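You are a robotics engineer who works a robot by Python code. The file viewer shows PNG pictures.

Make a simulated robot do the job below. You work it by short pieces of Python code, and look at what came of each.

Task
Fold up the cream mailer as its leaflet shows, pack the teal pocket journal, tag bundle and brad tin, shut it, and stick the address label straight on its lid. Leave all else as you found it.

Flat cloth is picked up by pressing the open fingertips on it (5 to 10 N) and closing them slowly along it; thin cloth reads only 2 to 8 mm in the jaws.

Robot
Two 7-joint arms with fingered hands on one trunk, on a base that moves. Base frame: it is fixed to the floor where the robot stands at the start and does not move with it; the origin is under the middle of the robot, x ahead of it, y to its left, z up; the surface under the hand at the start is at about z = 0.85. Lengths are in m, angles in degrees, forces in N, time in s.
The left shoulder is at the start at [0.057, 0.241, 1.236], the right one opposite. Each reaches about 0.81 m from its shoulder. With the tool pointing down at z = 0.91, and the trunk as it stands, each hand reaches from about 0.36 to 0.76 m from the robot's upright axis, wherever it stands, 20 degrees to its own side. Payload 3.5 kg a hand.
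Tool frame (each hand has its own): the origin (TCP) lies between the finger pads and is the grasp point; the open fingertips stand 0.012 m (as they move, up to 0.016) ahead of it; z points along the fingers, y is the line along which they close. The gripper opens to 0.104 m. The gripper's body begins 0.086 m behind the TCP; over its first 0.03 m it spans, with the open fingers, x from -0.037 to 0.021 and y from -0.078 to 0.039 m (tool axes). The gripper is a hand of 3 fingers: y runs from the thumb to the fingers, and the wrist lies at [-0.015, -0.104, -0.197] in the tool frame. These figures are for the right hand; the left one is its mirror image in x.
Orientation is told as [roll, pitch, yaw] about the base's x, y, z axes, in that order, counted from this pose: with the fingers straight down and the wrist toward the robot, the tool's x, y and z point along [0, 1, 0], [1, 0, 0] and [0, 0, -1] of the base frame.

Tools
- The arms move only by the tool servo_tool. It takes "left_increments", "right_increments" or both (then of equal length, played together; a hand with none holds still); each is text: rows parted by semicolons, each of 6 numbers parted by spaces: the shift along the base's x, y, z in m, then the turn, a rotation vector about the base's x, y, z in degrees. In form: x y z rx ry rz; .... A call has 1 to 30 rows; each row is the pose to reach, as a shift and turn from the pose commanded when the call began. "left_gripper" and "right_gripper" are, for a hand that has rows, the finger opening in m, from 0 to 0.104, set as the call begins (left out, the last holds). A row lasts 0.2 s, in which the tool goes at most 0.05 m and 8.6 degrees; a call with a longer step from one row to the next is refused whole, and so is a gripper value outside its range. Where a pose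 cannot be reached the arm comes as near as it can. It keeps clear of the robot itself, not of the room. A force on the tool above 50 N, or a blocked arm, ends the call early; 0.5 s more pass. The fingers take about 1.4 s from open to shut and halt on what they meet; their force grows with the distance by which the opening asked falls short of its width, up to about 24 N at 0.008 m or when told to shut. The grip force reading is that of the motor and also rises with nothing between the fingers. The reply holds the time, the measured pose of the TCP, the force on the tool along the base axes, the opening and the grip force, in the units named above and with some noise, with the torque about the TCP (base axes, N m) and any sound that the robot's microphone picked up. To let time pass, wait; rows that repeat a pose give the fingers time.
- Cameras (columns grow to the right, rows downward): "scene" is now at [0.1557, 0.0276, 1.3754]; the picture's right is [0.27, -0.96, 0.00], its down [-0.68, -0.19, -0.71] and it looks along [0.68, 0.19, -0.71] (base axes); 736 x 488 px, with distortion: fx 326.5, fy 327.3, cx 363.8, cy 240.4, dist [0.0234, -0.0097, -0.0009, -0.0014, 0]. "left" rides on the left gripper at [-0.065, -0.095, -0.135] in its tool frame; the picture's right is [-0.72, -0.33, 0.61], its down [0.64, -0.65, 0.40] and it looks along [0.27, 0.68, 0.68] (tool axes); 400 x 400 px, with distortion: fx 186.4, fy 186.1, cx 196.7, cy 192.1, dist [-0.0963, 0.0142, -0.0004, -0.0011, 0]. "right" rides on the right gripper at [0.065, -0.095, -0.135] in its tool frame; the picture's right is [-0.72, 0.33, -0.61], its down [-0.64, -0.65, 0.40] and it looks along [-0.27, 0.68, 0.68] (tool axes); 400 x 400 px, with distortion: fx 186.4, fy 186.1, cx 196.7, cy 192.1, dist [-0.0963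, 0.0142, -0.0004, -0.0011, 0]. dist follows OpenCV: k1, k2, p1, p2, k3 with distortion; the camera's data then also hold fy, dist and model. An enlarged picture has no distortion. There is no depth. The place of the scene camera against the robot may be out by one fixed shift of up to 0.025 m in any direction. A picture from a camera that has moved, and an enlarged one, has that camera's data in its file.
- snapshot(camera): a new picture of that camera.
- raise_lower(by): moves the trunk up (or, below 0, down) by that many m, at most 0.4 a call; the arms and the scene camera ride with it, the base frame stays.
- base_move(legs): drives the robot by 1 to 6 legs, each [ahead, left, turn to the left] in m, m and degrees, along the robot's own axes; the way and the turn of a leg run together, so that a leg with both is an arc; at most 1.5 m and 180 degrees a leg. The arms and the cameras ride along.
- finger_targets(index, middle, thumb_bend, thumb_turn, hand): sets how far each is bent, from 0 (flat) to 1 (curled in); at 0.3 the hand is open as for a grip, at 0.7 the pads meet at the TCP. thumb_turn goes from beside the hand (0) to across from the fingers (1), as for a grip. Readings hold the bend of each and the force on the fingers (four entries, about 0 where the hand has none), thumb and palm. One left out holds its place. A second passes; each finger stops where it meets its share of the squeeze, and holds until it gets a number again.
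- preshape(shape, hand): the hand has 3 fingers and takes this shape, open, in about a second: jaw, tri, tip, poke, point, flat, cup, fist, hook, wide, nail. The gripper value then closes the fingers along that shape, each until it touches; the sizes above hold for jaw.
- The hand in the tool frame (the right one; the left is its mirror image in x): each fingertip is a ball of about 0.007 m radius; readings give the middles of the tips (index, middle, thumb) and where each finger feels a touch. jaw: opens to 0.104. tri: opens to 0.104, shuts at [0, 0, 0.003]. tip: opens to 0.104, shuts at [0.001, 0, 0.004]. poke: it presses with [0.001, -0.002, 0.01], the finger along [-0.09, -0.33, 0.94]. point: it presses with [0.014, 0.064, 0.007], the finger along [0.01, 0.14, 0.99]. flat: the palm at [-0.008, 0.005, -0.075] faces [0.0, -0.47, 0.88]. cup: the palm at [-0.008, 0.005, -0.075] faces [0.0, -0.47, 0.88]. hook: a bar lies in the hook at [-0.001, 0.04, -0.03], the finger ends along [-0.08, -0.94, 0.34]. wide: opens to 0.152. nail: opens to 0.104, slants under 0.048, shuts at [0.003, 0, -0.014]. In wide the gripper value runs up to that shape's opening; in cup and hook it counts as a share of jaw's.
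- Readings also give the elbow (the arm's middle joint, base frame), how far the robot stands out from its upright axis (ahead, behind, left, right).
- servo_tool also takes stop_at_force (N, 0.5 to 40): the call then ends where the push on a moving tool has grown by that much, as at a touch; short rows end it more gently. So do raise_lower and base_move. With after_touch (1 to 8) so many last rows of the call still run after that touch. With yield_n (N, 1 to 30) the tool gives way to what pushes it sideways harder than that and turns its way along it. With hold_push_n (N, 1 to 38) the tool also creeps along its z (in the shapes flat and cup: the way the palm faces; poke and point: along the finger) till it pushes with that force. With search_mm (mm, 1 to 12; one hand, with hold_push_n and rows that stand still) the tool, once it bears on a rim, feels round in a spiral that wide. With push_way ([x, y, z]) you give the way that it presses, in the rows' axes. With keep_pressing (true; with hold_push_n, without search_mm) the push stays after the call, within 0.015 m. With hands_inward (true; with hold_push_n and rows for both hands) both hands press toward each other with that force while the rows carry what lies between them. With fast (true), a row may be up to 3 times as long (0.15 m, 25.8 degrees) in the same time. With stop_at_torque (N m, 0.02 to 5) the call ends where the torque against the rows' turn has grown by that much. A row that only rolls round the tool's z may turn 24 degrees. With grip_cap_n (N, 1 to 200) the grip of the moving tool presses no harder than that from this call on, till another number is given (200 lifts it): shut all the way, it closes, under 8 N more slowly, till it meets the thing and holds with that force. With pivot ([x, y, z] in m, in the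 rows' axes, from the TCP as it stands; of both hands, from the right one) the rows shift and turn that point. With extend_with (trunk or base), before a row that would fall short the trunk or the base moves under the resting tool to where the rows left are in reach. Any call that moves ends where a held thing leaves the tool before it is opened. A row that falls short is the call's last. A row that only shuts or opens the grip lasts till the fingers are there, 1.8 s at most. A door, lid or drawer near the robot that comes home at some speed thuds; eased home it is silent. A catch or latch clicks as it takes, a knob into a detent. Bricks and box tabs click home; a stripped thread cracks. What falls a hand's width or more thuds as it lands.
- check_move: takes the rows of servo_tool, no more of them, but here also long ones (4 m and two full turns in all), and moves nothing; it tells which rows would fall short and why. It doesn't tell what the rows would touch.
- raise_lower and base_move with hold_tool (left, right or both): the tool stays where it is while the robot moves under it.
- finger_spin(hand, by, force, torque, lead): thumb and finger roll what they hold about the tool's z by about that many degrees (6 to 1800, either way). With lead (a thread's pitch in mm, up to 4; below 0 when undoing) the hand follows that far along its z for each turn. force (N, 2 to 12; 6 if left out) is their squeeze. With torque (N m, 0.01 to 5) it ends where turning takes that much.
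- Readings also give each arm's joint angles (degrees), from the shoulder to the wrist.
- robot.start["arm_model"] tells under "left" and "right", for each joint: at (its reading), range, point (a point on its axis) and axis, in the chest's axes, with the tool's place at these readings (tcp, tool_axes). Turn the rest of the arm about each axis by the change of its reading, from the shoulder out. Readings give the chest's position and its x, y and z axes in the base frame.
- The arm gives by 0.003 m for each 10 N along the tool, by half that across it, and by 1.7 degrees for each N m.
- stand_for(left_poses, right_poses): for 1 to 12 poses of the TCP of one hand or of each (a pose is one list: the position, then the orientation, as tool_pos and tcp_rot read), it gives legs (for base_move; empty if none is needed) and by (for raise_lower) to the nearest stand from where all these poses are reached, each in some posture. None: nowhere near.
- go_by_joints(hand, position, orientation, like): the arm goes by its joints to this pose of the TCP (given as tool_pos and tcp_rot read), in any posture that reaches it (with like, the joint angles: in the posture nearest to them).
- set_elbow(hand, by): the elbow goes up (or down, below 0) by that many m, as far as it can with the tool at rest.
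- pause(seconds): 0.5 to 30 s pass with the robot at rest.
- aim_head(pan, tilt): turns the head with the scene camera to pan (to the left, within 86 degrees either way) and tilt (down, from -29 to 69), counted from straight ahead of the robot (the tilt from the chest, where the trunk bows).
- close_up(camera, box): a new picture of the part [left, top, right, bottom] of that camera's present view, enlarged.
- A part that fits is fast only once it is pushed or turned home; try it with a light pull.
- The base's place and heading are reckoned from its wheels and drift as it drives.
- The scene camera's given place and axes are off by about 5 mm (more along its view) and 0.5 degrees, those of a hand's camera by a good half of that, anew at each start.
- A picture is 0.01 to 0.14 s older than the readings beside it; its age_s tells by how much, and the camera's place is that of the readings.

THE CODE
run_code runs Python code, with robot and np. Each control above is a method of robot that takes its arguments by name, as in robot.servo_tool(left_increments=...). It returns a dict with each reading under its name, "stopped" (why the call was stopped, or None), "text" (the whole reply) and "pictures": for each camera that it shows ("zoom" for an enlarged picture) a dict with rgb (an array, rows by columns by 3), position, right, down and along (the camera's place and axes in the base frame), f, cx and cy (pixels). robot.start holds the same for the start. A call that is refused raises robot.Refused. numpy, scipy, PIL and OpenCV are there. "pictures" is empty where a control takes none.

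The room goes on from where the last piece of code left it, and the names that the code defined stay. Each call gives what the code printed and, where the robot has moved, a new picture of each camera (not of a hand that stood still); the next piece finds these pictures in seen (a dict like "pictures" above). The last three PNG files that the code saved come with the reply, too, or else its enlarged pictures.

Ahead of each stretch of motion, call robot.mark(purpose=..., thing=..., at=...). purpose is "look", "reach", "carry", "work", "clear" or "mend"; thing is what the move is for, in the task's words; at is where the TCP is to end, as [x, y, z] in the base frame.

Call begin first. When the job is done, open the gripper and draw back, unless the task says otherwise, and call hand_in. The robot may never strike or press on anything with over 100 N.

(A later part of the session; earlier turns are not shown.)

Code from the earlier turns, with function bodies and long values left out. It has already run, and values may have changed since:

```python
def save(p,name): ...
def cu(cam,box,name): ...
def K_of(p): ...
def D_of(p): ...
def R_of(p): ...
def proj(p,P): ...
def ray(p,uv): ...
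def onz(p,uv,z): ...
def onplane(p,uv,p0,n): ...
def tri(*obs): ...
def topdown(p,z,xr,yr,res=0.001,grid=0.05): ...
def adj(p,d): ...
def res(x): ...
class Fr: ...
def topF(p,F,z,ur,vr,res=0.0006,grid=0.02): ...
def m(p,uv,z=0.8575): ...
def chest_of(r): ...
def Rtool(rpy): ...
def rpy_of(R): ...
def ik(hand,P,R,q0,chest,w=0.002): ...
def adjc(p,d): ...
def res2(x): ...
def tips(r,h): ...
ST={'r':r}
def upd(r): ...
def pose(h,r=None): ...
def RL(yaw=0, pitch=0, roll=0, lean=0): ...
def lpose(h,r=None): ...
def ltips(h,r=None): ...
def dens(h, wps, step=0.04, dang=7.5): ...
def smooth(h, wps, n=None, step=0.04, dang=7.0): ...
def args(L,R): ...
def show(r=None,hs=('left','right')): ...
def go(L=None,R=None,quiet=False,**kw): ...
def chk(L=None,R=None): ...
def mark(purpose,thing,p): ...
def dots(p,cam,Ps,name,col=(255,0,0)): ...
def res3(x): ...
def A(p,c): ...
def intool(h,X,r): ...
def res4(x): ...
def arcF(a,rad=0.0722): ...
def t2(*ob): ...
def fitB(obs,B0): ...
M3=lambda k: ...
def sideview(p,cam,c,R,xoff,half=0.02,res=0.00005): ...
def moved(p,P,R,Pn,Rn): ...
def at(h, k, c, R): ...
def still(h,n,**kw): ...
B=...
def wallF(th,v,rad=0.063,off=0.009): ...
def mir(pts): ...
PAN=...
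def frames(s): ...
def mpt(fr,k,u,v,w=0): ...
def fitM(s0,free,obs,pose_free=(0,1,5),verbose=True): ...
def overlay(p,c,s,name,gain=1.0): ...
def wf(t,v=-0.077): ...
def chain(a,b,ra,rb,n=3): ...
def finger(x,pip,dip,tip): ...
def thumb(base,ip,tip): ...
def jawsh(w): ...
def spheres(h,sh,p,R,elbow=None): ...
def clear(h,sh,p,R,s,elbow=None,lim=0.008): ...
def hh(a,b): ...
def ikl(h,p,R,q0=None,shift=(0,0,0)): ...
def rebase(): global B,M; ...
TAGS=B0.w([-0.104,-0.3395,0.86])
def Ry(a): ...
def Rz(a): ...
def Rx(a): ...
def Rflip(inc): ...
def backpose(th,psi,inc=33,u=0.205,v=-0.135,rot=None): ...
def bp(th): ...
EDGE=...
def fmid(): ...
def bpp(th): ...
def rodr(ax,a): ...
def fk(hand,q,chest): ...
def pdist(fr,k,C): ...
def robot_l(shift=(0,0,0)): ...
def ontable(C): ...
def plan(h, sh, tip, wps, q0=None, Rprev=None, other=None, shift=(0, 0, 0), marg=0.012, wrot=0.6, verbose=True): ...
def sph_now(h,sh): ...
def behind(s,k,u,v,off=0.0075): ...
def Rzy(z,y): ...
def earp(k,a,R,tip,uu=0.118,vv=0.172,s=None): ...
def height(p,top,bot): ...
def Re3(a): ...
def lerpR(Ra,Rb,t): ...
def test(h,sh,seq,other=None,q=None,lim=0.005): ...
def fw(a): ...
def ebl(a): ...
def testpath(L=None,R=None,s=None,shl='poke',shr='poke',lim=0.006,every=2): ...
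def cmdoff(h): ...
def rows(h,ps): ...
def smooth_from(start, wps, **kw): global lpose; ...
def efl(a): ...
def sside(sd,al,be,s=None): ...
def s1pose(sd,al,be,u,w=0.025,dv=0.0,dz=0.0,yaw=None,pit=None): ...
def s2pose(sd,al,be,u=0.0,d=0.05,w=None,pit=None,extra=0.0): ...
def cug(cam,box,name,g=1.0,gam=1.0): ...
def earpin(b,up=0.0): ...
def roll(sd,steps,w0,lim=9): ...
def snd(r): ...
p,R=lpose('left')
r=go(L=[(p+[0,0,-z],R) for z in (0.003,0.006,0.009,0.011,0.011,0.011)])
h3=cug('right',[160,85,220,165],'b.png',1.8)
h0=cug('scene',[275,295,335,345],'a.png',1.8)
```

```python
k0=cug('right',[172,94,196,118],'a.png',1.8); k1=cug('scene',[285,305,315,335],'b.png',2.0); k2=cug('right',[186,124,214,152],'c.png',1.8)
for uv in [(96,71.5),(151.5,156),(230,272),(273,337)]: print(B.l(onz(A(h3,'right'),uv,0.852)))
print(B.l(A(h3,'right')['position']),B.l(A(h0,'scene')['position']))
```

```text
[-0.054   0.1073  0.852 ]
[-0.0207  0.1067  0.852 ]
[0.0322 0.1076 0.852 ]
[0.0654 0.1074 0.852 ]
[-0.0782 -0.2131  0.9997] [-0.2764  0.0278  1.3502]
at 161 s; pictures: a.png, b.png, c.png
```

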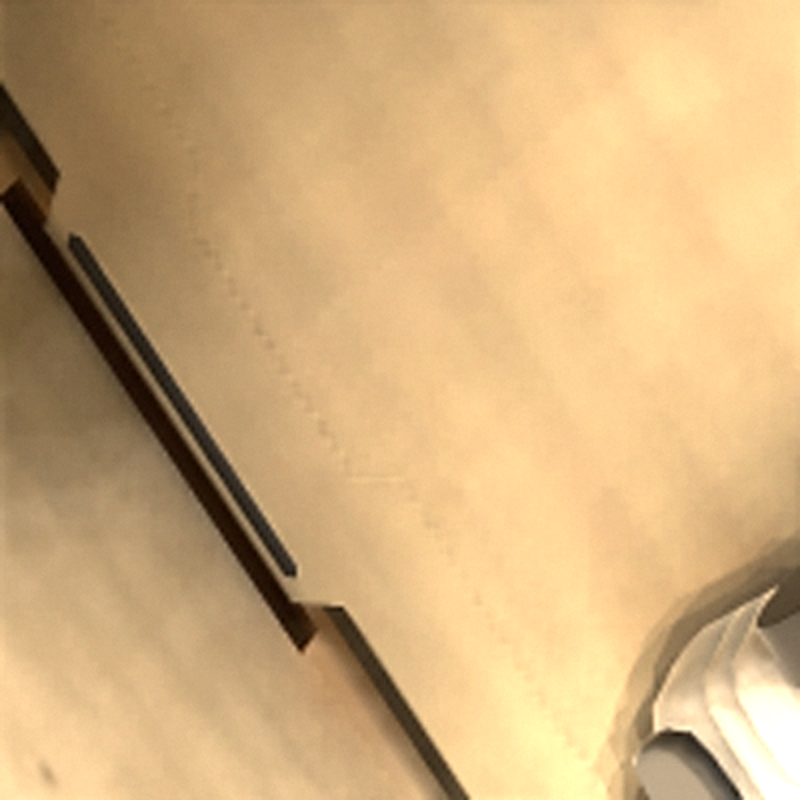

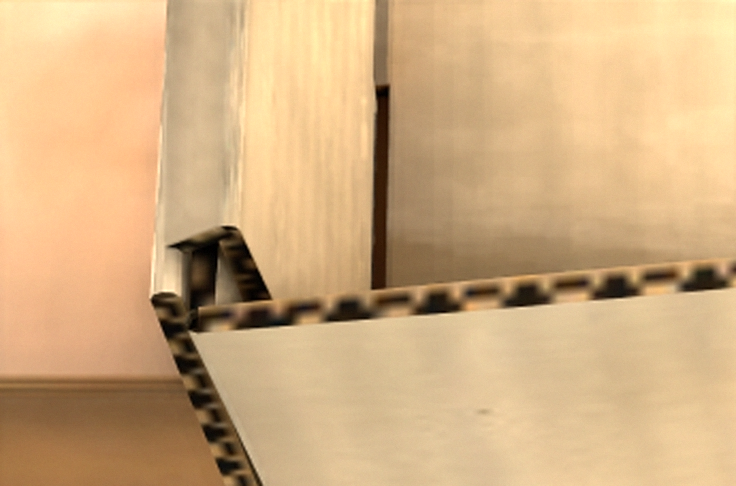

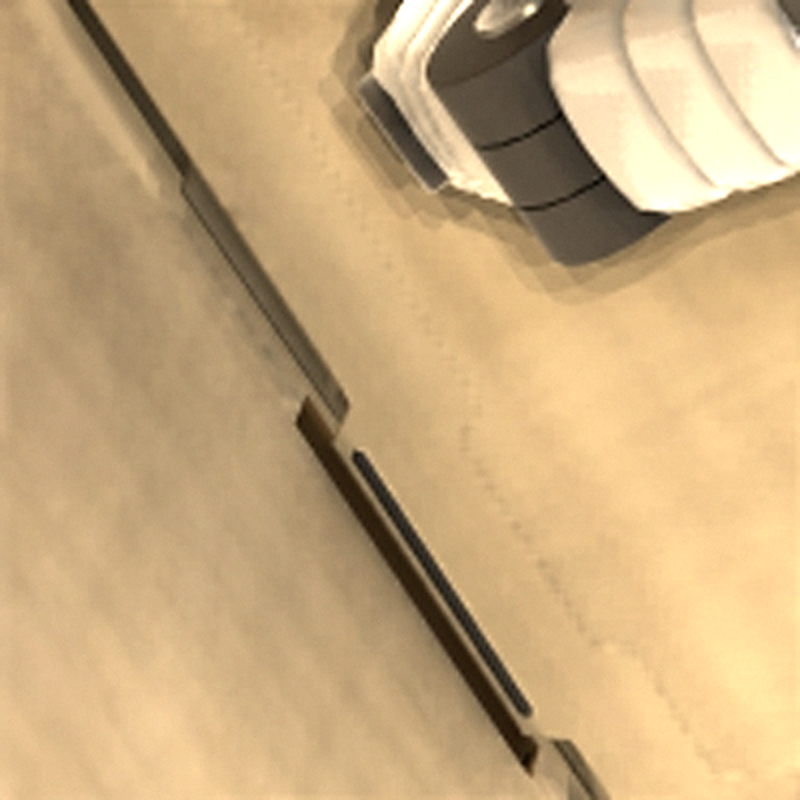

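```python
hs=cu('scene',[195,60,565,385],'c.png')
M=dict(sside('L',90,180),spineL=68,inL=112,eBL=90,eFL=90,eBR=100)
M=fitM(M,['back','front','eFR'],[(hs,'scene',{'lTL':(216,146),'lTR':(470,133),'Rif':(603,380),'Rib':(555,274),'fL':(232,396),'nL':(348,385),'nR':(372,383),'RSf':(452,364),'eR2':(553,374)})])
rebase(); overlay(hs,'scene',M,'a.png',1.3); show(); print(ltips('left'))
ridge=mpt(frames(M),'inL',-0.05,0.2005,-0.002); print(ridge)
Rf=RL(76,-22); FT=np.array([0,0.098,-0.021])
pf=np.array([-0.052,ridge[1]+0.008,0.928+0.0065])-Rf@FT
ol=sph_now('left',jawsh(0.01))
test('right','flat',[((pf+[0,-0.04,0.03],Rf),M),((pf,Rf),M)],ol,lim=0.012); print(pf)
```

```text
pose [ 0.0041 -0.0157  0.852   0.      0.     -0.8948] {'back': 88.7, 'front': 83.2, 'eFR': 0.1} res [ 4. -0. -2.  1. -1. -1. -0.  0.  1. -1.  0.  0. -0.  0.  3.  2. -2.  0.]
t 160.6 stopped None []
  left [-0.009   0.1198  0.8826] rpy [  0.4  -7.  -89.1] F [-2.2  4.3 13. ] w 0.0101 ff [12.2, 7.8, 0.0, 0.0, 24.5, 0.0] q [ 105.   37. -138.  104.  -23.   14.   96.]
  right [ 0.0243 -0.1017  0.8992] rpy [-15.7  -6.4  86.4] F [ 1.9 -1.1  2.2] w 0.0001 ff [8.7, 2.0, 0.0, 0.1, 11.8, 0.0] q [ 51.  43. -58. 102.  82. -53. -55.]
[[-0.0124  0.1089  0.8806]
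 [ 0.0024  0.1095  0.8813]
 [-0.0091  0.1281  0.8803]]
[-0.05    0.113   0.9266]
[-0.072  0.     0.908] [ 37  41 -57 116  75 -43 -32] 0 {} hand (8, (11, 0)) obst (159, (27, 1))
[-0.072  0.04   0.878] [ 36  33 -60 111  68 -42 -30] 0 {'eFL': (5, 5), 'sideL': (1, 5), 'spineL': (0, 5), 'inL': (1, 5)} hand (11, (9, 1)) obst (151, (27, 1))
[-0.0721  0.0405  0.8783]
at 161 s; pictures: c.png, a.png
```

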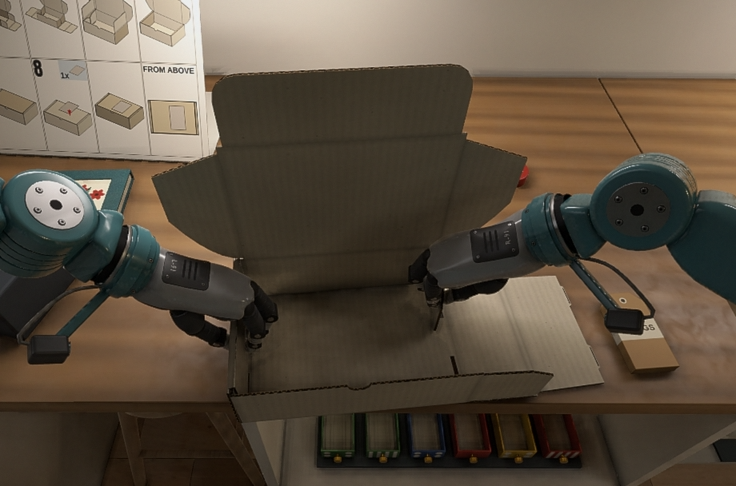

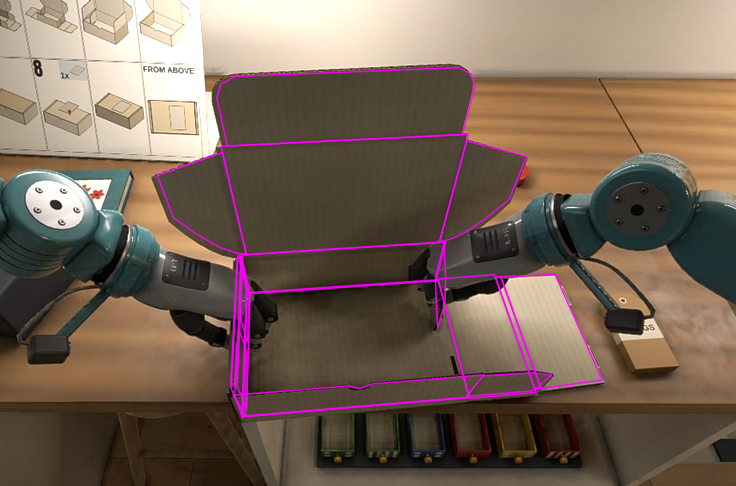

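```python
Rf=RL(64,-23,5); print((np.array([[0.0115,0.093,-0.021],[-0.0105,0.1055,-0.019]])@Rf.T))
pf=np.array([-0.052,0.1165,0.928+0.007])-Rf@FT
test('right','flat',[((pf+[-0.01,-0.04,0.025],Rf),M),((pf,Rf),M),((pf-[0,0,0.004],Rf),M)],ol,lim=0.012)
pr,Rr0=lpose('right'); ST['raw']=False
pw=np.array([-0.03,-0.10,0.975]); Rw=lerpR(Rr0,Rf,0.4)
print(clear('right',jawsh(0.104),pw,Rw,M,lim=0.02),clear('right','flat',pw,Rw,M,lim=0.02),hh(spheres('right','flat',pw,Rw),ol))
Rp2=smooth_from((pw,Rw),[(pf+[-0.012,-0.04,0.03],Rf),(pf+[0,0,0.018],Rf),(pf+[0,0,0.005],Rf)],n=8)
testpath(R=Rp2,shr='flat',shl=jawsh(0.01),every=1)
```

```text
[[0.0251 0.0735 0.0565]
 [0.0504 0.0756 0.0578]]
[-0.1    0.004  0.902] [ 27  42 -53 124  58 -40 -13] 0 {} hand (19, (11, 0)) obst (174, (27, 1))
[-0.09   0.044  0.877] [ 27  33 -56 117  52 -41 -13] 0 {'eFL': (6, 11), 'sideL': (3, 5), 'spineL': (1, 5), 'inL': (1, 5)} hand (12, (9, 1)) obst (166, (27, 1))
[-0.09   0.044  0.873] [ 27  33 -56 117  53 -40 -14] 0 {'eFL': (2, 11), 'sideL': (-1, 5), 'spineL': (-3, 5), 'inL': (-3, 5)} hand (13, (9, 1)) obst (164, (27, 1))
{} {} (98, (11, 18))
4 {'hh': (17, (0, 11))}
5 {'hh': (9, (0, 11))}
6 {'hh': (12, (18, 11))}
7 {'R': {'spineL': (6, 5), 'inL': (6, 5)}, 'hh': (12, (1, 10))}
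rows 8 flags 4
at 161 s; pictures: none, as the robot has not moved
```

```python
mark('mend','cream mailer',pf)
still('right',1,right_gripper=0.025,grip_cap_n=200)
pr,Rr0=lpose('right')
go(R=smooth('right',[(pr+[-0.012,0,0.05],Rr0),(pw,Rw)]))
upd(robot.preshape(shape='flat',hand='right'))
r=go(R=Rp2); print(ltips('right'),r['right_fingertips'])
h0=cug('scene',[265,265,375,345],'a.png',1.5); h3=cug('right',[120,100,280,260],'b.png',1.6)
```

```text
t 162.6 stopped None []
  right [ 0.0231 -0.1015  0.9003] rpy [-15.7  -6.4  86.5] F [-0.4 -0.5  0. ] w 0.0261 ff [0.1, 0.0, 0.0, 0.1, 0.2, 0.0] q [ 51.  43. -58. 102.  82. -53. -55.]
t 163.8 stopped None []
  right [-0.03   -0.0998  0.9739] rpy [ -8.5 -13.8  78.3] F [0.4 0.3 0.6] w 0.0261 ff [0.1, 0.1, 0.0, 0.0, 0.0, 0.1] q [ 49.  53. -52. 119.  86. -52. -36.]
t 166.7 stopped None []
  right [-0.0893  0.0428  0.8831] rpy [  5.  -23.   64.3] F [ 0.8 -0.1  0.1] w 0.096 ff [0.0, 0.0, 0.1, 0.0, 0.1, 0.1] q [ 31.  35. -60. 118.  53. -39. -10.]
[[-0.0634  0.1169  0.9444]
 [-0.0384  0.1188  0.9415]
 [-0.1077  0.0867  0.9509]] [[0.011, 0.0957, -0.0251], [-0.0113, 0.1062, -0.0194], [0.0398, 0.0556, -0.0468]]
at 167 s; pictures: scene, right, a.png, b.png
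```

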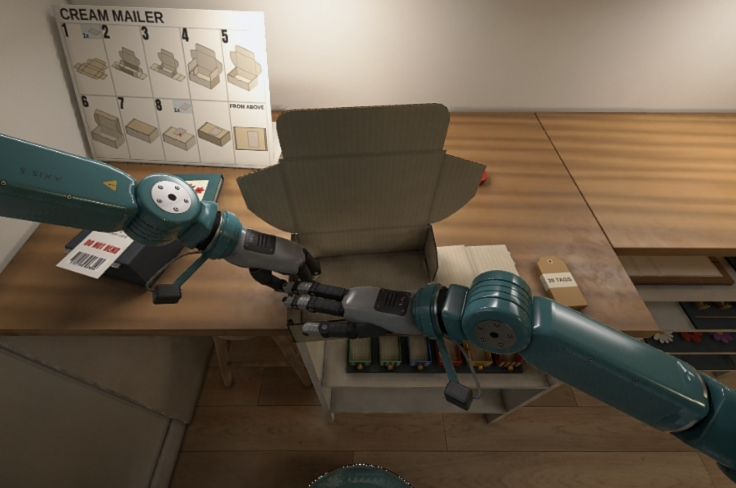

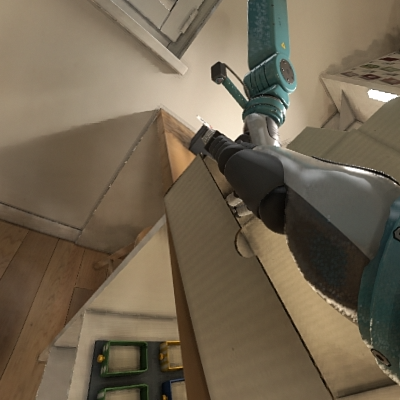

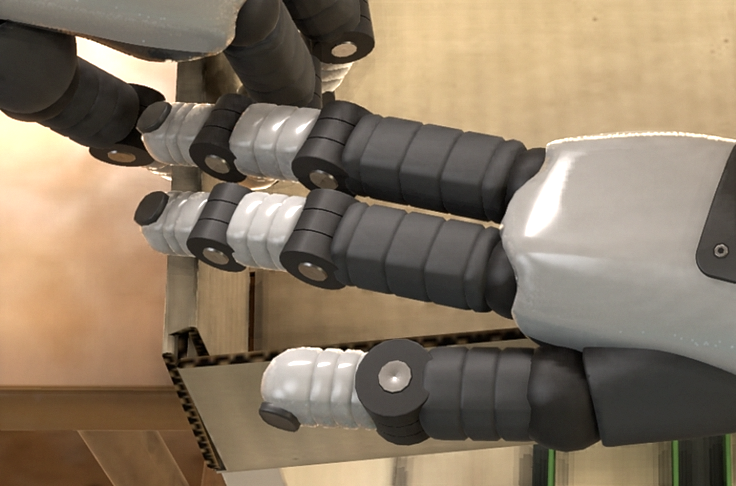

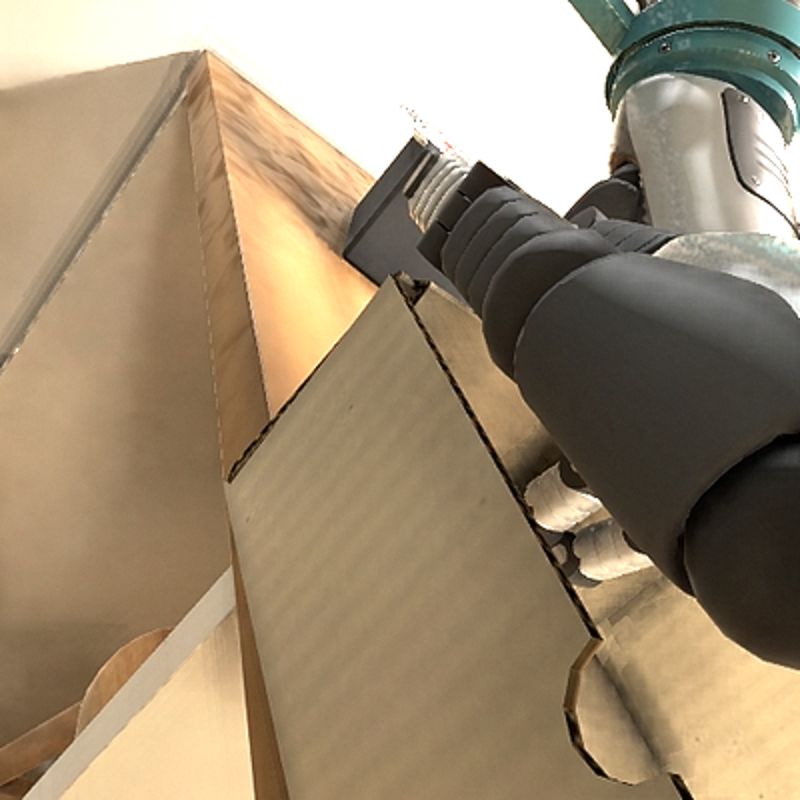

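```python
p,R=lpose('right')
r=go(R=[(p+[0,-0.002,-z],R) for z in (0.003,0.006,0.008)]); snd(r)
r=still('right',10,hold_push_n=18,push_way=[0,0,-1]); snd(r); show(); print(ltips('right'),r.get('right_touch'))
h0=cug('scene',[275,295,335,345],'a.png',1.8); h1=cug('left',[180,120,290,230],'b.png',1.6)
```

```text
t 167.6 stopped None []
  right [-0.0885  0.041   0.8753] rpy [  5.  -23.2  64.3] F [-0.2 -0.2  0.7] w 0.096 ff [0.1, 1.1, 0.0, 0.1, 0.0, 0.0] q [ 30.  35. -60. 116.  53. -37. -12.]
[]
t 170.1 stopped None []
  right [-0.0867  0.0434  0.8644] rpy [  4.6 -26.7  64.5] F [-0.1  1.4 19.3] w 0.0 ff [9.6, 10.3, 0.0, 0.1, 0.0, 0.1] q [ 29.  36. -61. 114.  57. -31. -17.]
[]
t 170.1 stopped None []
  left [-0.0083  0.1193  0.8809] rpy [  0.5  -7.  -89.1] F [-1.4  1.7 10.3] w 0.0101 ff [12.1, 8.4, 0.0, 0.0, 22.4, 0.0] q [ 105.   37. -138.  104.  -23.   14.   96.]
  right [-0.0867  0.0434  0.8644] rpy [  4.6 -26.7  64.5] F [-0.1  1.4 19.3] w 0.0 ff [9.6, 10.3, 0.0, 0.1, 0.0, 0.1] q [ 29.  36. -61. 114.  57. -31. -17.]
[[-0.0629  0.115   0.9317]
 [-0.0387  0.117   0.9318]
 [-0.1074  0.0835  0.9339]] [[0.0117, 0.096, -0.0225], [-0.0106, 0.1062, -0.0193], None]
at 170 s; pictures: scene, right, a.png, b.png
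```

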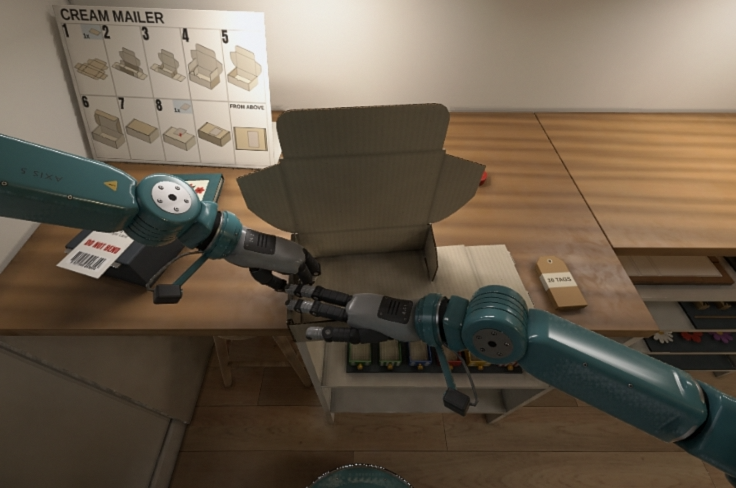

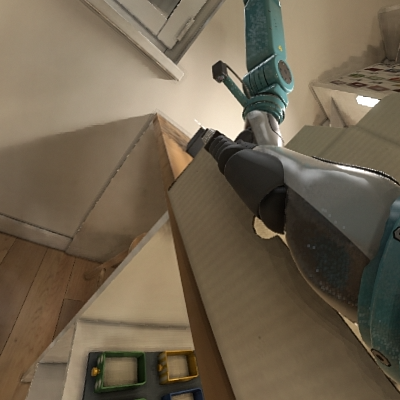

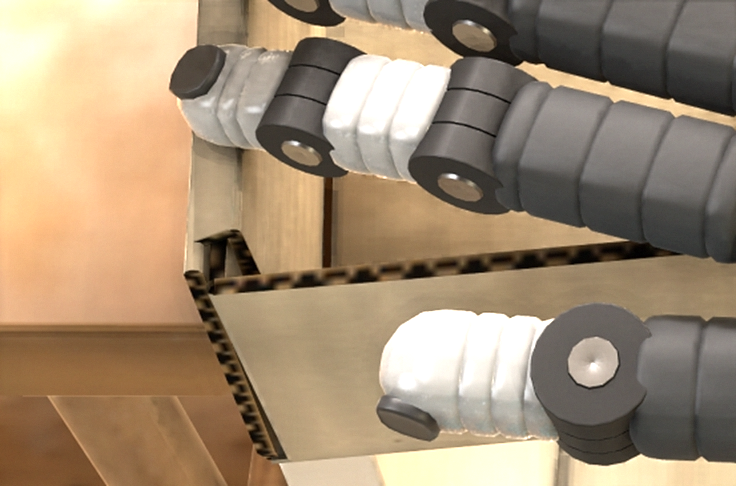

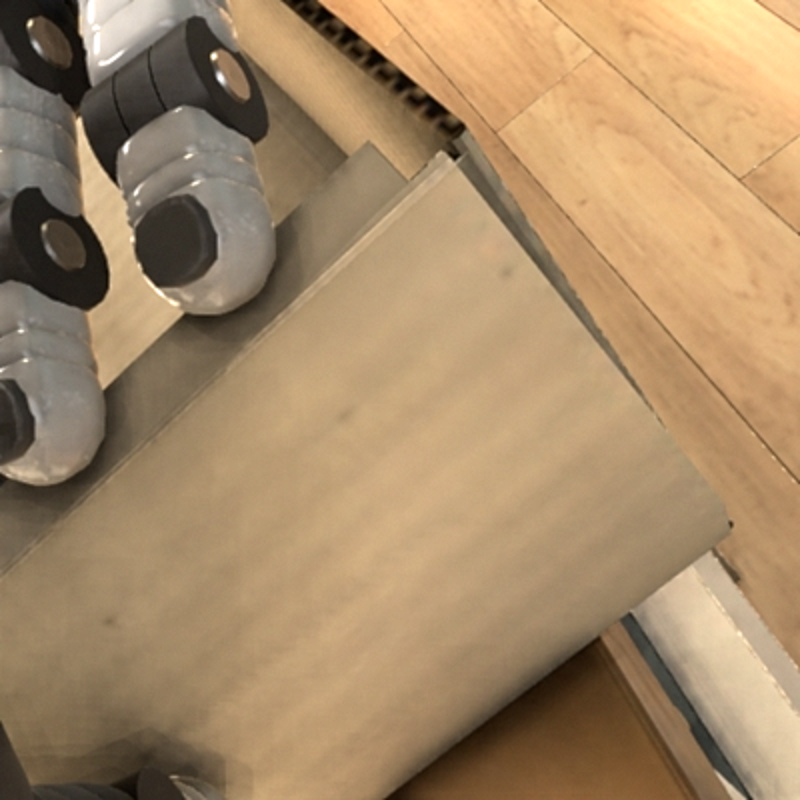

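```python
for n,a,b in [('ridge',(238,231),(186,71.5)),('spine outer',(196,241),(204,90.5)),('side top',(186,274),(228,81)),('side bottom',(265,461),(366,262))]:
    print(n,t2((h0,'scene',a),(h1,'left',b)))
h1=cug('left',[215,130,255,160],'b.png',1.6); h2=cug('scene',[280,235,320,275],'a.png',2.0); h3=cug('left',[95,225,185,290],'c.png',1.8)
```

```text
ridge (array([-0.0824,  0.1147,  0.9295]), array([0.0003, 0.0003]))
spine outer (array([-0.0824,  0.1209,  0.9275]), array([0.0004, 0.0004]))
side top (array([-0.0867,  0.1222,  0.9263]), array([0.0004, 0.0004]))
side bottom (array([-0.0861,  0.122 ,  0.8547]), array([0.0007, 0.0007]))
at 171 s; pictures: b.png, a.png, c.png
```

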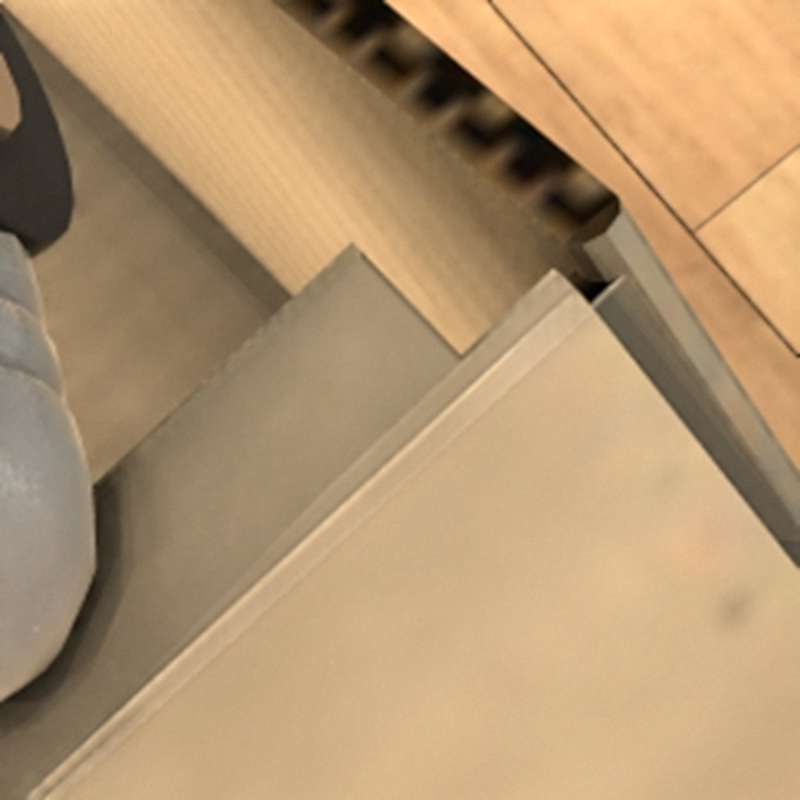

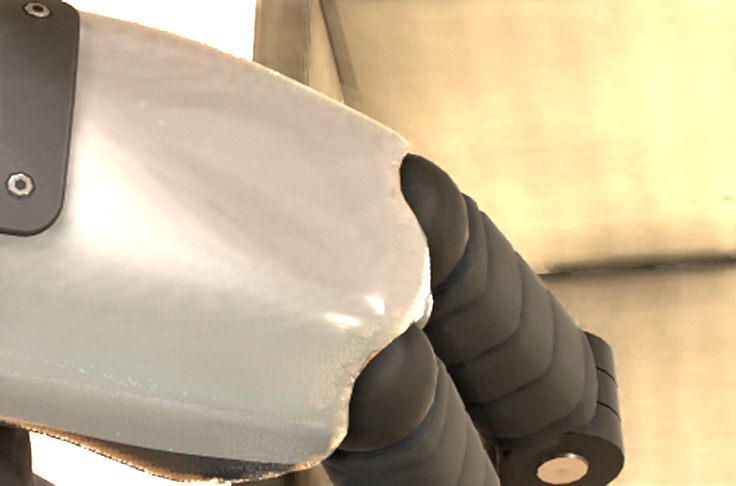

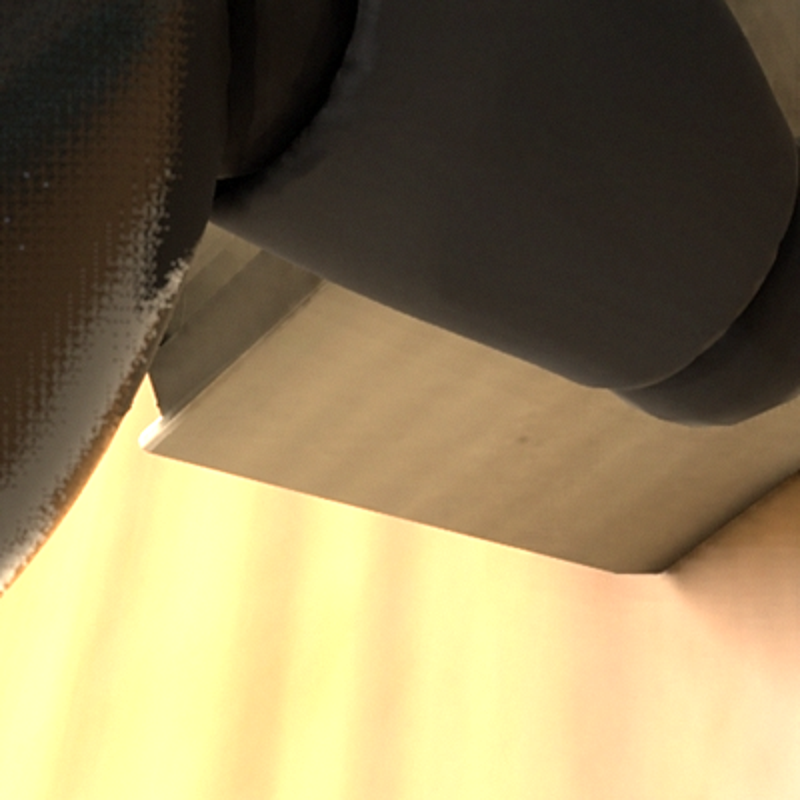

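```python
r=still('left',3,left_gripper=0.0,grip_cap_n=9); snd(r); show(); print(ltips('right'))
h0=cug('scene',[275,295,335,345],'a.png',1.8)
r=still('right',7,hold_push_n=26,push_way=[0,0,-1]); snd(r); show(); print(ltips('right'),r.get('right_touch'),r['right_fingertips'])
h0=cug('scene',[275,295,335,345],'b.png',1.8); h1=cug('left',[180,120,290,230],'c.png',1.6)
```

```text
t 171.8 stopped None ['heard: click, click']
  left [-0.008   0.1192  0.8788] rpy [  0.7  -7.1 -89. ] F [0.5 1.4 6. ] w 0.0101 ff [3.4, 3.3, 0.0, 0.0, 7.7, 0.1] q [ 104.   37. -138.  103.  -23.   14.   96.]
['heard: click, click']
t 171.8 stopped None ['heard: click, click']
  left [-0.008   0.1192  0.8788] rpy [  0.7  -7.1 -89. ] F [0.5 1.4 6. ] w 0.0101 ff [3.4, 3.3, 0.0, 0.0, 7.7, 0.1] q [ 104.   37. -138.  103.  -23.   14.   96.]
  right [-0.0862  0.0461  0.8673] rpy [  4.5 -27.   64.3] F [-1.5  0.2 20.5] w 0.0956 ff [8.1, 12.6, 0.0, 0.1, 0.0, 0.0] q [ 29.  36. -61. 114.  57. -30. -17.]
[[-0.0626  0.1167  0.932 ]
 [-0.0377  0.1188  0.9317]
 [-0.107   0.086   0.9369]]
t 173.7 stopped None []
  right [-0.0847  0.0445  0.8612] rpy [  4.3 -27.8  64.4] F [-1.3 -1.  24.2] w 0.0956 ff [8.9, 15.1, 0.1, 0.0, 0.1, 0.0] q [ 29.  36. -62. 113.  58. -28. -19.]
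[]
t 173.7 stopped None []
  left [-0.0078  0.1193  0.8787] rpy [  0.7  -7.1 -89. ] F [1.4 1.3 5.1] w 0.01 ff [3.3, 2.7, 0.1, 0.1, 7.3, 0.1] q [ 104.   37. -138.  103.  -23.   14.   96.]
  right [-0.0847  0.0445  0.8612] rpy [  4.3 -27.8  64.4] F [-1.3 -1.  24.2] w 0.0956 ff [8.9, 15.1, 0.1, 0.0, 0.1, 0.0] q [ 29.  36. -62. 113.  58. -28. -19.]
[[-0.062   0.1148  0.9309]
 [-0.0362  0.116   0.9287]
 [-0.1061  0.0836  0.9311]] [[0.0111, 0.0943, -0.0218], [-0.0106, 0.1045, -0.0186], None] [[0.0119, 0.0973, -0.0267], [-0.0114, 0.1071, -0.0208], [0.0398, 0.0556, -0.0468]]
at 174 s; pictures: scene, right, a.png, b.png, c.png
```

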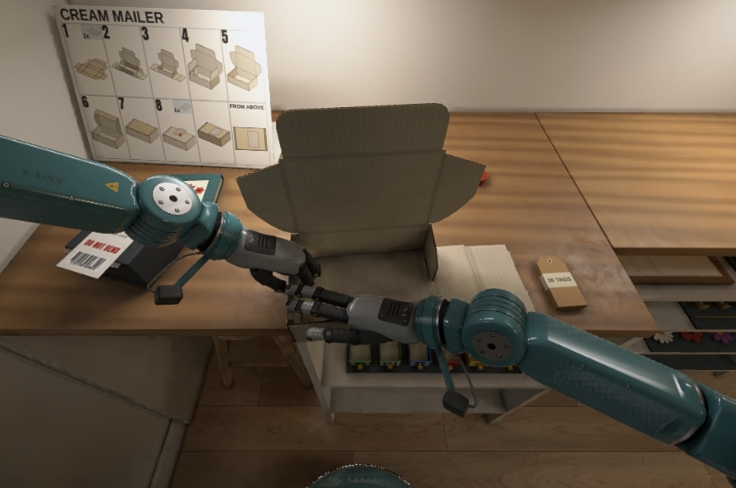

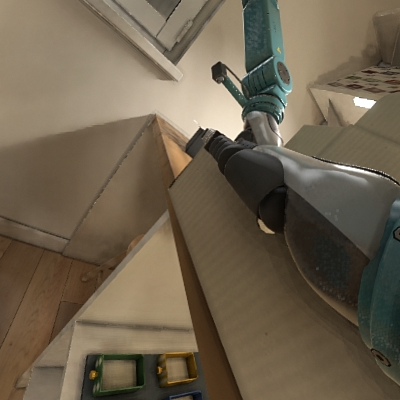

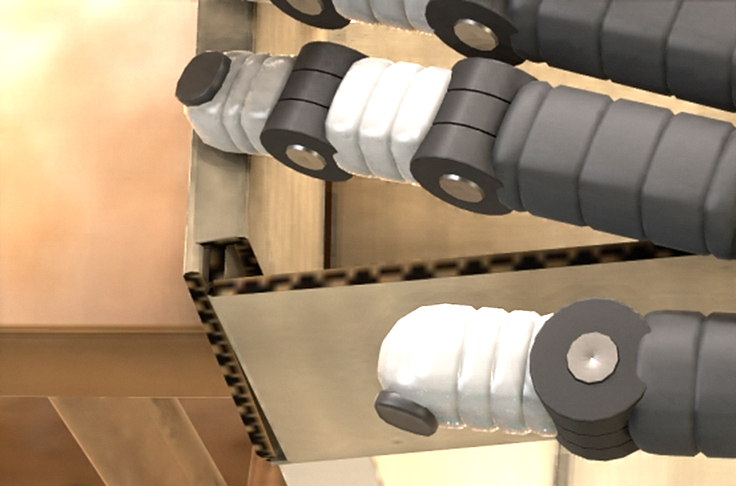

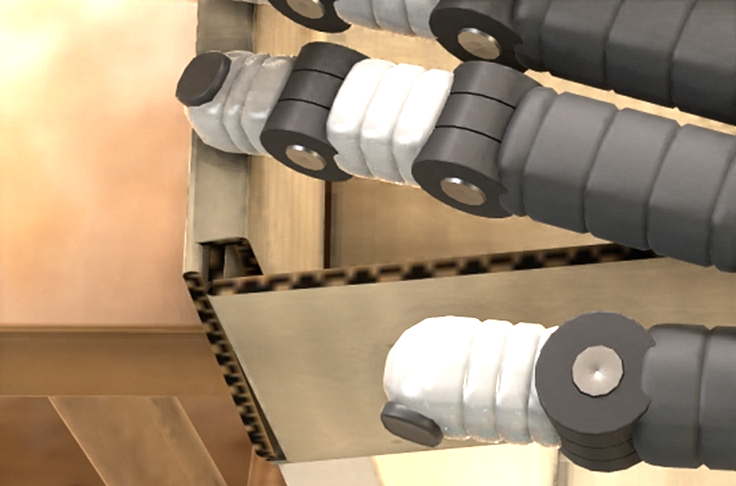

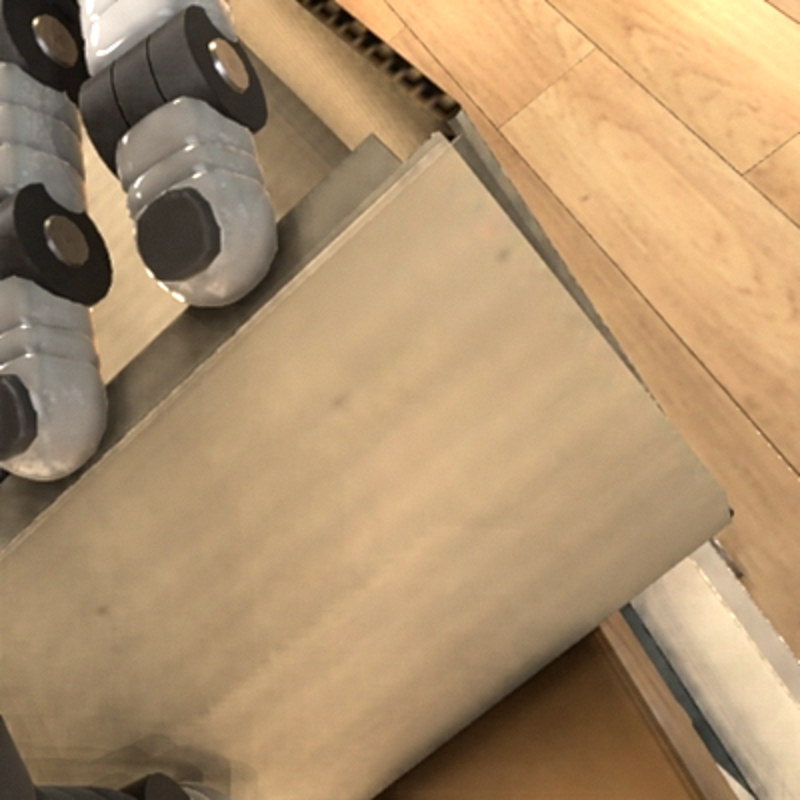

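```python
M=dict(sside('L',90,180),eBL=90,eFL=90,eBR=92,back=88)
pr,Rr0=lpose('right'); pl,Rl0=lpose('left')
print(B.a,B.l(np.array(EDGE))[[0,1,4,5]],B.l(TAGS))
Rw=RL(72,-38); pw=np.array([-0.135,-0.19,0.97])
Rp=smooth('right',[(pr+[0,0,0.035],Rr0),(pr+[-0.02,-0.06,0.075],Rr0),(pw,Rw)])
testpath(R=Rp,shr='flat',shl=jawsh(0.01)); print(clear('right',jawsh(0.104),pw,Rw,M,lim=0.02))
mark('clear','cream mailer',pw)
go(L=[(pl,Rl0)]*3,R=Rp)
upd(robot.preshape(shape='jaw',hand='right'))
pl,Rl0=lpose('left'); piv=np.array([pl[0],pl[1],0])
def mv(t): Q=Rz(-5.7*t); return pl+np.array([-0.017,0.008,0])*t,Q@Rl0
Bn=Fr(B.w(piv+[-0.017,0.008,0]-Rz(-5.7)@piv),B.a-5.7); print(Bn.l(np.array(EDGE))[[0,1,4,5]],Bn.l(TAGS))
mark('carry','cream mailer',mv(1)[0])
r=go(L=[mv(t) for t in (0.1,0.3,0.55,0.8,0.95,1)],left_gripper=0.0,grip_cap_n=14)
hs=cu('scene',[195,60,565,385],'c.png')
```

```text
28.55515679327036 [[-0.0949 -0.231   0.85  ]
 [-0.1017 -0.3079  0.85  ]
 [-0.0479  0.317   0.85  ]
 [-0.1112 -0.361   0.85  ]] [-0.0173 -0.3307  0.86  ]
0 {'hh': (4, (18, 11))}
rows 9 flags 1
{}
Traceback (most recent call last):
  File "code105", line 8, in <module>
    go(L=[(pl,Rl0)]*3,R=Rp)
    ~~^^^^^^^^^^^^^^^^^^^^^
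  File "code15", line 53, in go
    r=upd(robot.servo_tool(**args(L,R),**kw))
          ~~~~~~~~~~~~~~~~^^^^^^^^^^^^^^^^^^
Refused: row 1 steps farther than a row can; nothing moved
at 174 s; pictures: scene
```

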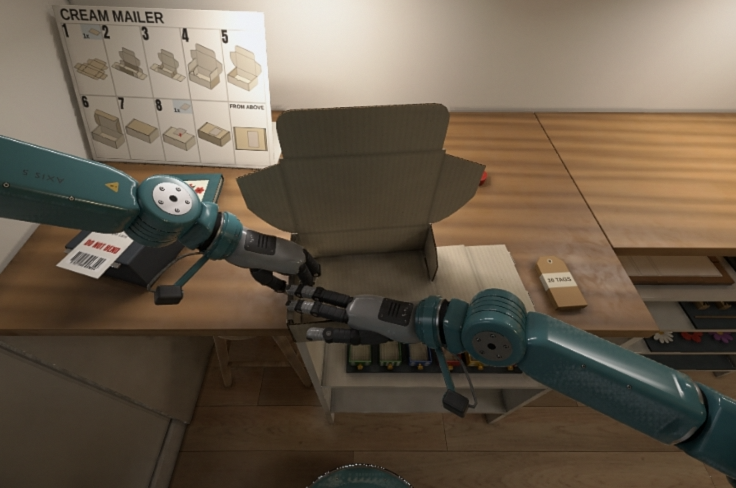

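```python
Rp=[(pr+[-0.002,0,0.012],Rr0)]+smooth_from((pr+[-0.002,0,0.012],Rr0),[(pr+[-0.012,-0.02,0.04],Rr0),(pr+[-0.025,-0.08,0.075],Rr0),(pw,Rw)])
go(L=[(pl,Rl0)]*3,R=Rp)
upd(robot.preshape(shape='jaw',hand='right'))
pl,Rl0=lpose('left'); piv=np.array([pl[0],pl[1],0])
def mv(t): Q=Rz(-5.7*t); return pl+np.array([-0.017,0.008,0])*t,Q@Rl0
Bn=Fr(B.w(piv+[-0.017,0.008,0]-Rz(-5.7)@piv),B.a-5.7); print(Bn.l(np.array(EDGE))[[0,1,4,5]],Bn.l(TAGS))
mark('carry','cream mailer',mv(1)[0])
r=go(L=[mv(t) for t in (0.1,0.3,0.55,0.8,0.95,1)],left_gripper=0.0,grip_cap_n=14)
hs=cu('scene',[195,60,565,385],'c.png')
```

```text
t 176.3 stopped None []
  left [-0.0078  0.1185  0.8783] rpy [  0.3  -6.9 -89.1] F [-0.4  0.5  0.9] w 0.009 ff [3.3, 3.3, 0.1, 0.0, 6.6, 0.0] q [ 104.   37. -138.  103.  -23.   14.   96.]
  right [-0.1381 -0.1958  0.9742] rpy [  1.1 -33.1  71.1] F [-0.4  0.1  0.1] w 0.0956 ff [0.0, 0.0, 0.0, 0.0, 0.0, 0.0] q [   1.   89.  -27.  123.  162.  -37. -106.]
[[-0.0421 -0.2442  0.85  ]
 [-0.0412 -0.3214  0.85  ]
 [-0.0497  0.3058  0.85  ]
 [-0.0454 -0.3752  0.85  ]] [ 0.045  -0.3357  0.86  ]
t 178.9 stopped None []
  left [-0.024   0.1268  0.8784] rpy [  0.7  -6.9 -94.8] F [1.6 0.2 3.2] w 0.0085 ff [7.9, 3.8, 0.2, 0.1, 11.3, 0.1] q [ 104.   38. -137.  105.  -25.   17.   93.]
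at 179 s; pictures: scene, right, left, c.png
```

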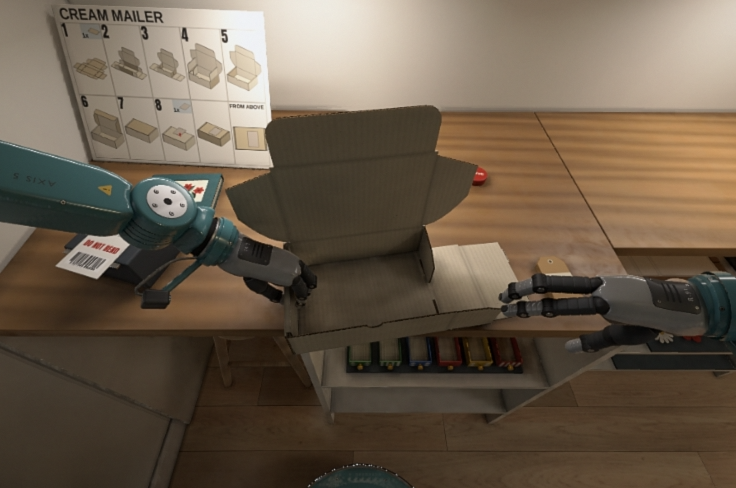

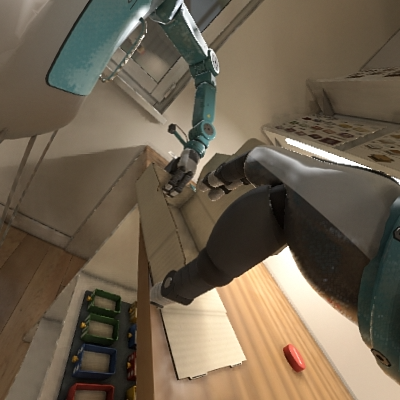

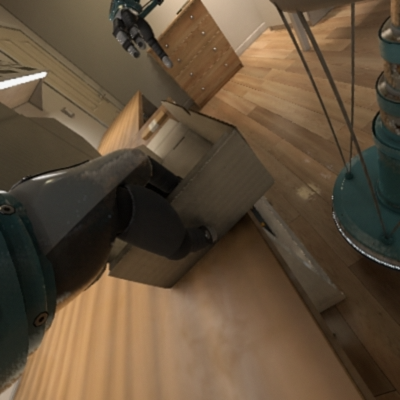

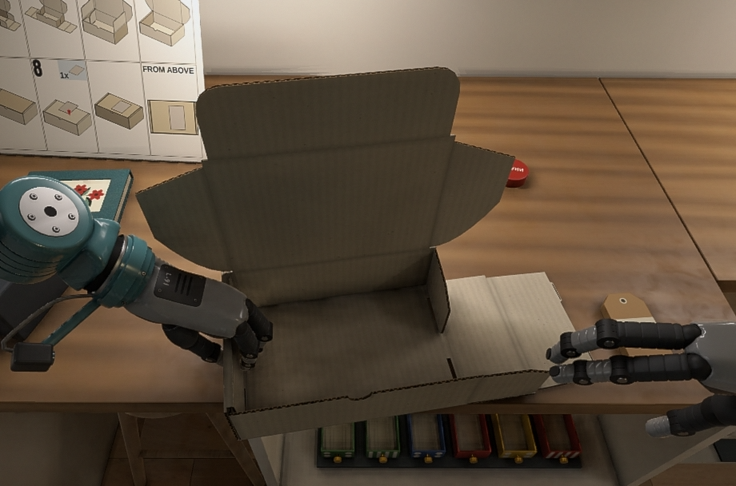

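```python
print(PAN)
hs=cu('scene',[170,50,590,400],'a.png')
sc=robot.snapshot(camera='scene')['pictures']['scene']; save(sc,'b.png')
```

```text
{'base': (None, None, None, [(-0.079, -0.1205), (-0.079, 0.1205), (0.079, 0.1205), (0.079, -0.1205)]), 'front': ('base', (-0.079, 0), (0, 1, 0), [(-0.079, 0.1175), (-0.1508, 0.1175), (-0.1508, 0.011), (-0.14, 0), (-0.1508, -0.011), (-0.1508, -0.1175), (-0.079, -0.1175)]), 'back': ('base', (0.079, 0), (0, -1, 0), [(0.079, 0.1175), (0.152, 0.1175), (0.152, -0.1175), (0.079, -0.1175)]), 'lid': ('back', (0.152, 0), (0, -1, 0), [(0.152, 0.11), (0.305, 0.11), (0.305, -0.11), (0.152, -0.11)]), 'tuck': ('lid', (0.305, 0), (0, -1, 0), [(0.305, 0.1045), (0.353, 0.1045), (0.365, 0.099), (0.371, 0.087), (0.371, -0.087), (0.365, -0.099), (0.353, -0.1045), (0.305, -0.1045)]), 'eFL': ('front', (0, 0.1175), (1, 0, 0), [(-0.082, 0.1175), (-0.082, 0.188), (-0.085, 0.1912), (-0.133, 0.1912), (-0.145, 0.167), (-0.148, 0.1175)]), 'eBL': ('back', (0, 0.1175), (1, 0, 0), [(0.082, 0.1175), (0.082, 0.188), (0.085, 0.1912), (0.133, 0.1912), (0.145, 0.167), (0.148, 0.1175)]), 'sideL': ('base', (0, 0.1205), (1, 0, 0), [(-0.08, 0.1205), (-0.08, 0.1935), (0.08, 0.1935), (0.08, 0.1205)]), 'spineL': ('sideL', (0, 0.1935), (1, 0, 0), [(-0.076, 0.1935), (-0.076, 0.2005), (0.076, 0.2005), (0.076, 0.1935)]), 'inL': ('spineL', (0, 0.2005), (1, 0, 0), [(-0.076, 0.2005), (-0.0728, 0.2703), (0.0728, 0.2703), (0.076, 0.2005)]), 'dustL': ('lid', (0, 0.11), (1, 0, 0), [(0.153, 0.11), (0.157, 0.122), (0.168, 0.137), (0.19, 0.155), (0.218, 0.1728), (0.276, 0.1728), (0.298, 0.11)]), 'eFR': ('front', (0, -0.1175), (-1, 0, 0), [(-0.082, -0.1175), (-0.082, -0.188), (-0.085, -0.1912), (-0.133, -0.1912), (-0.145, -0.167), (-0.148, -0.1175)]), 'eBR': ('back', (0, -0.1175), (-1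, 0, 0), [(0.082, -0.1175), (0.082, -0.188), (0.085, -0.1912), (0.133, -0.1912), (0.145, -0.167), (0.148, -0.1175)]), 'sideR': ('base', (0, -0.1205), (-1, 0, 0), [(-0.08, -0.1205), (-0.08, -0.1935), (0.08, -0.1935), (0.08, -0.1205)]), 'spineR': ('sideR', (0, -0.1935), (-1, 0, 0), [(-0.076, -0.1935), (-0.076, -0.2005), (0.076, -0.2005), (0.076, -0.1935)]), 'inR': ('spineR', (0, -0.2005), (-1, 0, 0), [(-0.076, -0.2005), (-0.0728, -0.2703), (0.0728, -0.2703), (0.076, -0.2005)]), 'dustR': ('lid', (0, -0.11), (-1, 0, 0), [(0.153, -0.11), (0.157, -0.122), (0.168, -0.137), (0.19, -0.155), (0.218, -0.1728), (0.276, -0.1728), (0.298, -0.11)])}
at 181 s; pictures: a.png, b.png
```

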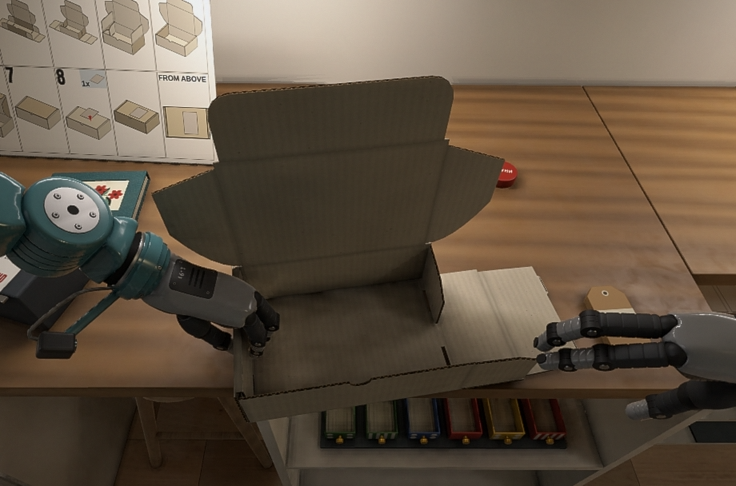

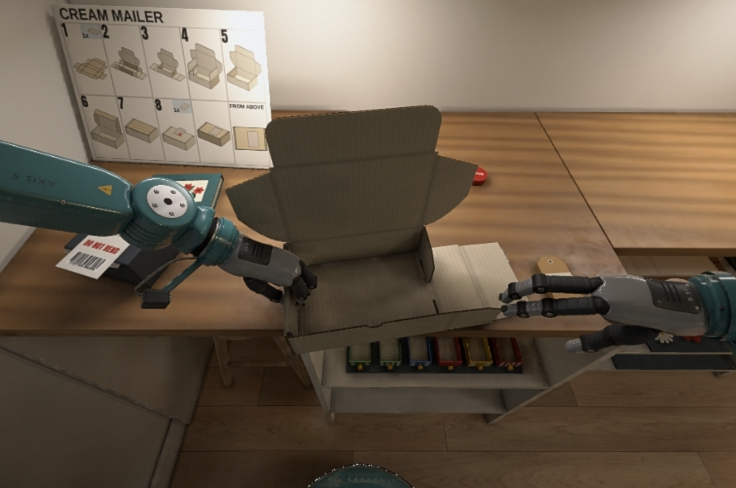

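```python
M1=fitM(M,['back','lid','front'],[(hs,'scene',{'lTL':(214,166),'lTR':(448,140),'Rd1':(505,160),'Ld1':(153,194),'Rib':(532,267),'nL':(349,382),'nR':(371,380),'RSf':(447,357)})])
overlay(hs,'scene',M1,'a.png',1.4)
cug('scene',[260,220,400,370],'b.png',1.8); cug('scene',[400,210,560,350],'c.png',1.6)
print(B.l(np.array(EDGE)))
```

```text
pose [-0.0142  0.0074  0.852   0.      0.      4.0457] {'back': 90.7, 'lid': -0.8, 'front': 86.4} res [ 1. -2.  0.  1. -2. -0.  1.  1. -1. -1.  0.  1.  0. -1. -1.  2.]
[[-0.0949 -0.231   0.85  ]
 [-0.1017 -0.3079  0.85  ]
 [-0.0252  0.5677  0.85  ]
 [-0.0381  0.4238  0.85  ]
 [-0.0479  0.317   0.85  ]
 [-0.1112 -0.361   0.85  ]
 [-0.1195 -0.4566  0.85  ]]
at 184 s; pictures: a.png, b.png, c.png
```

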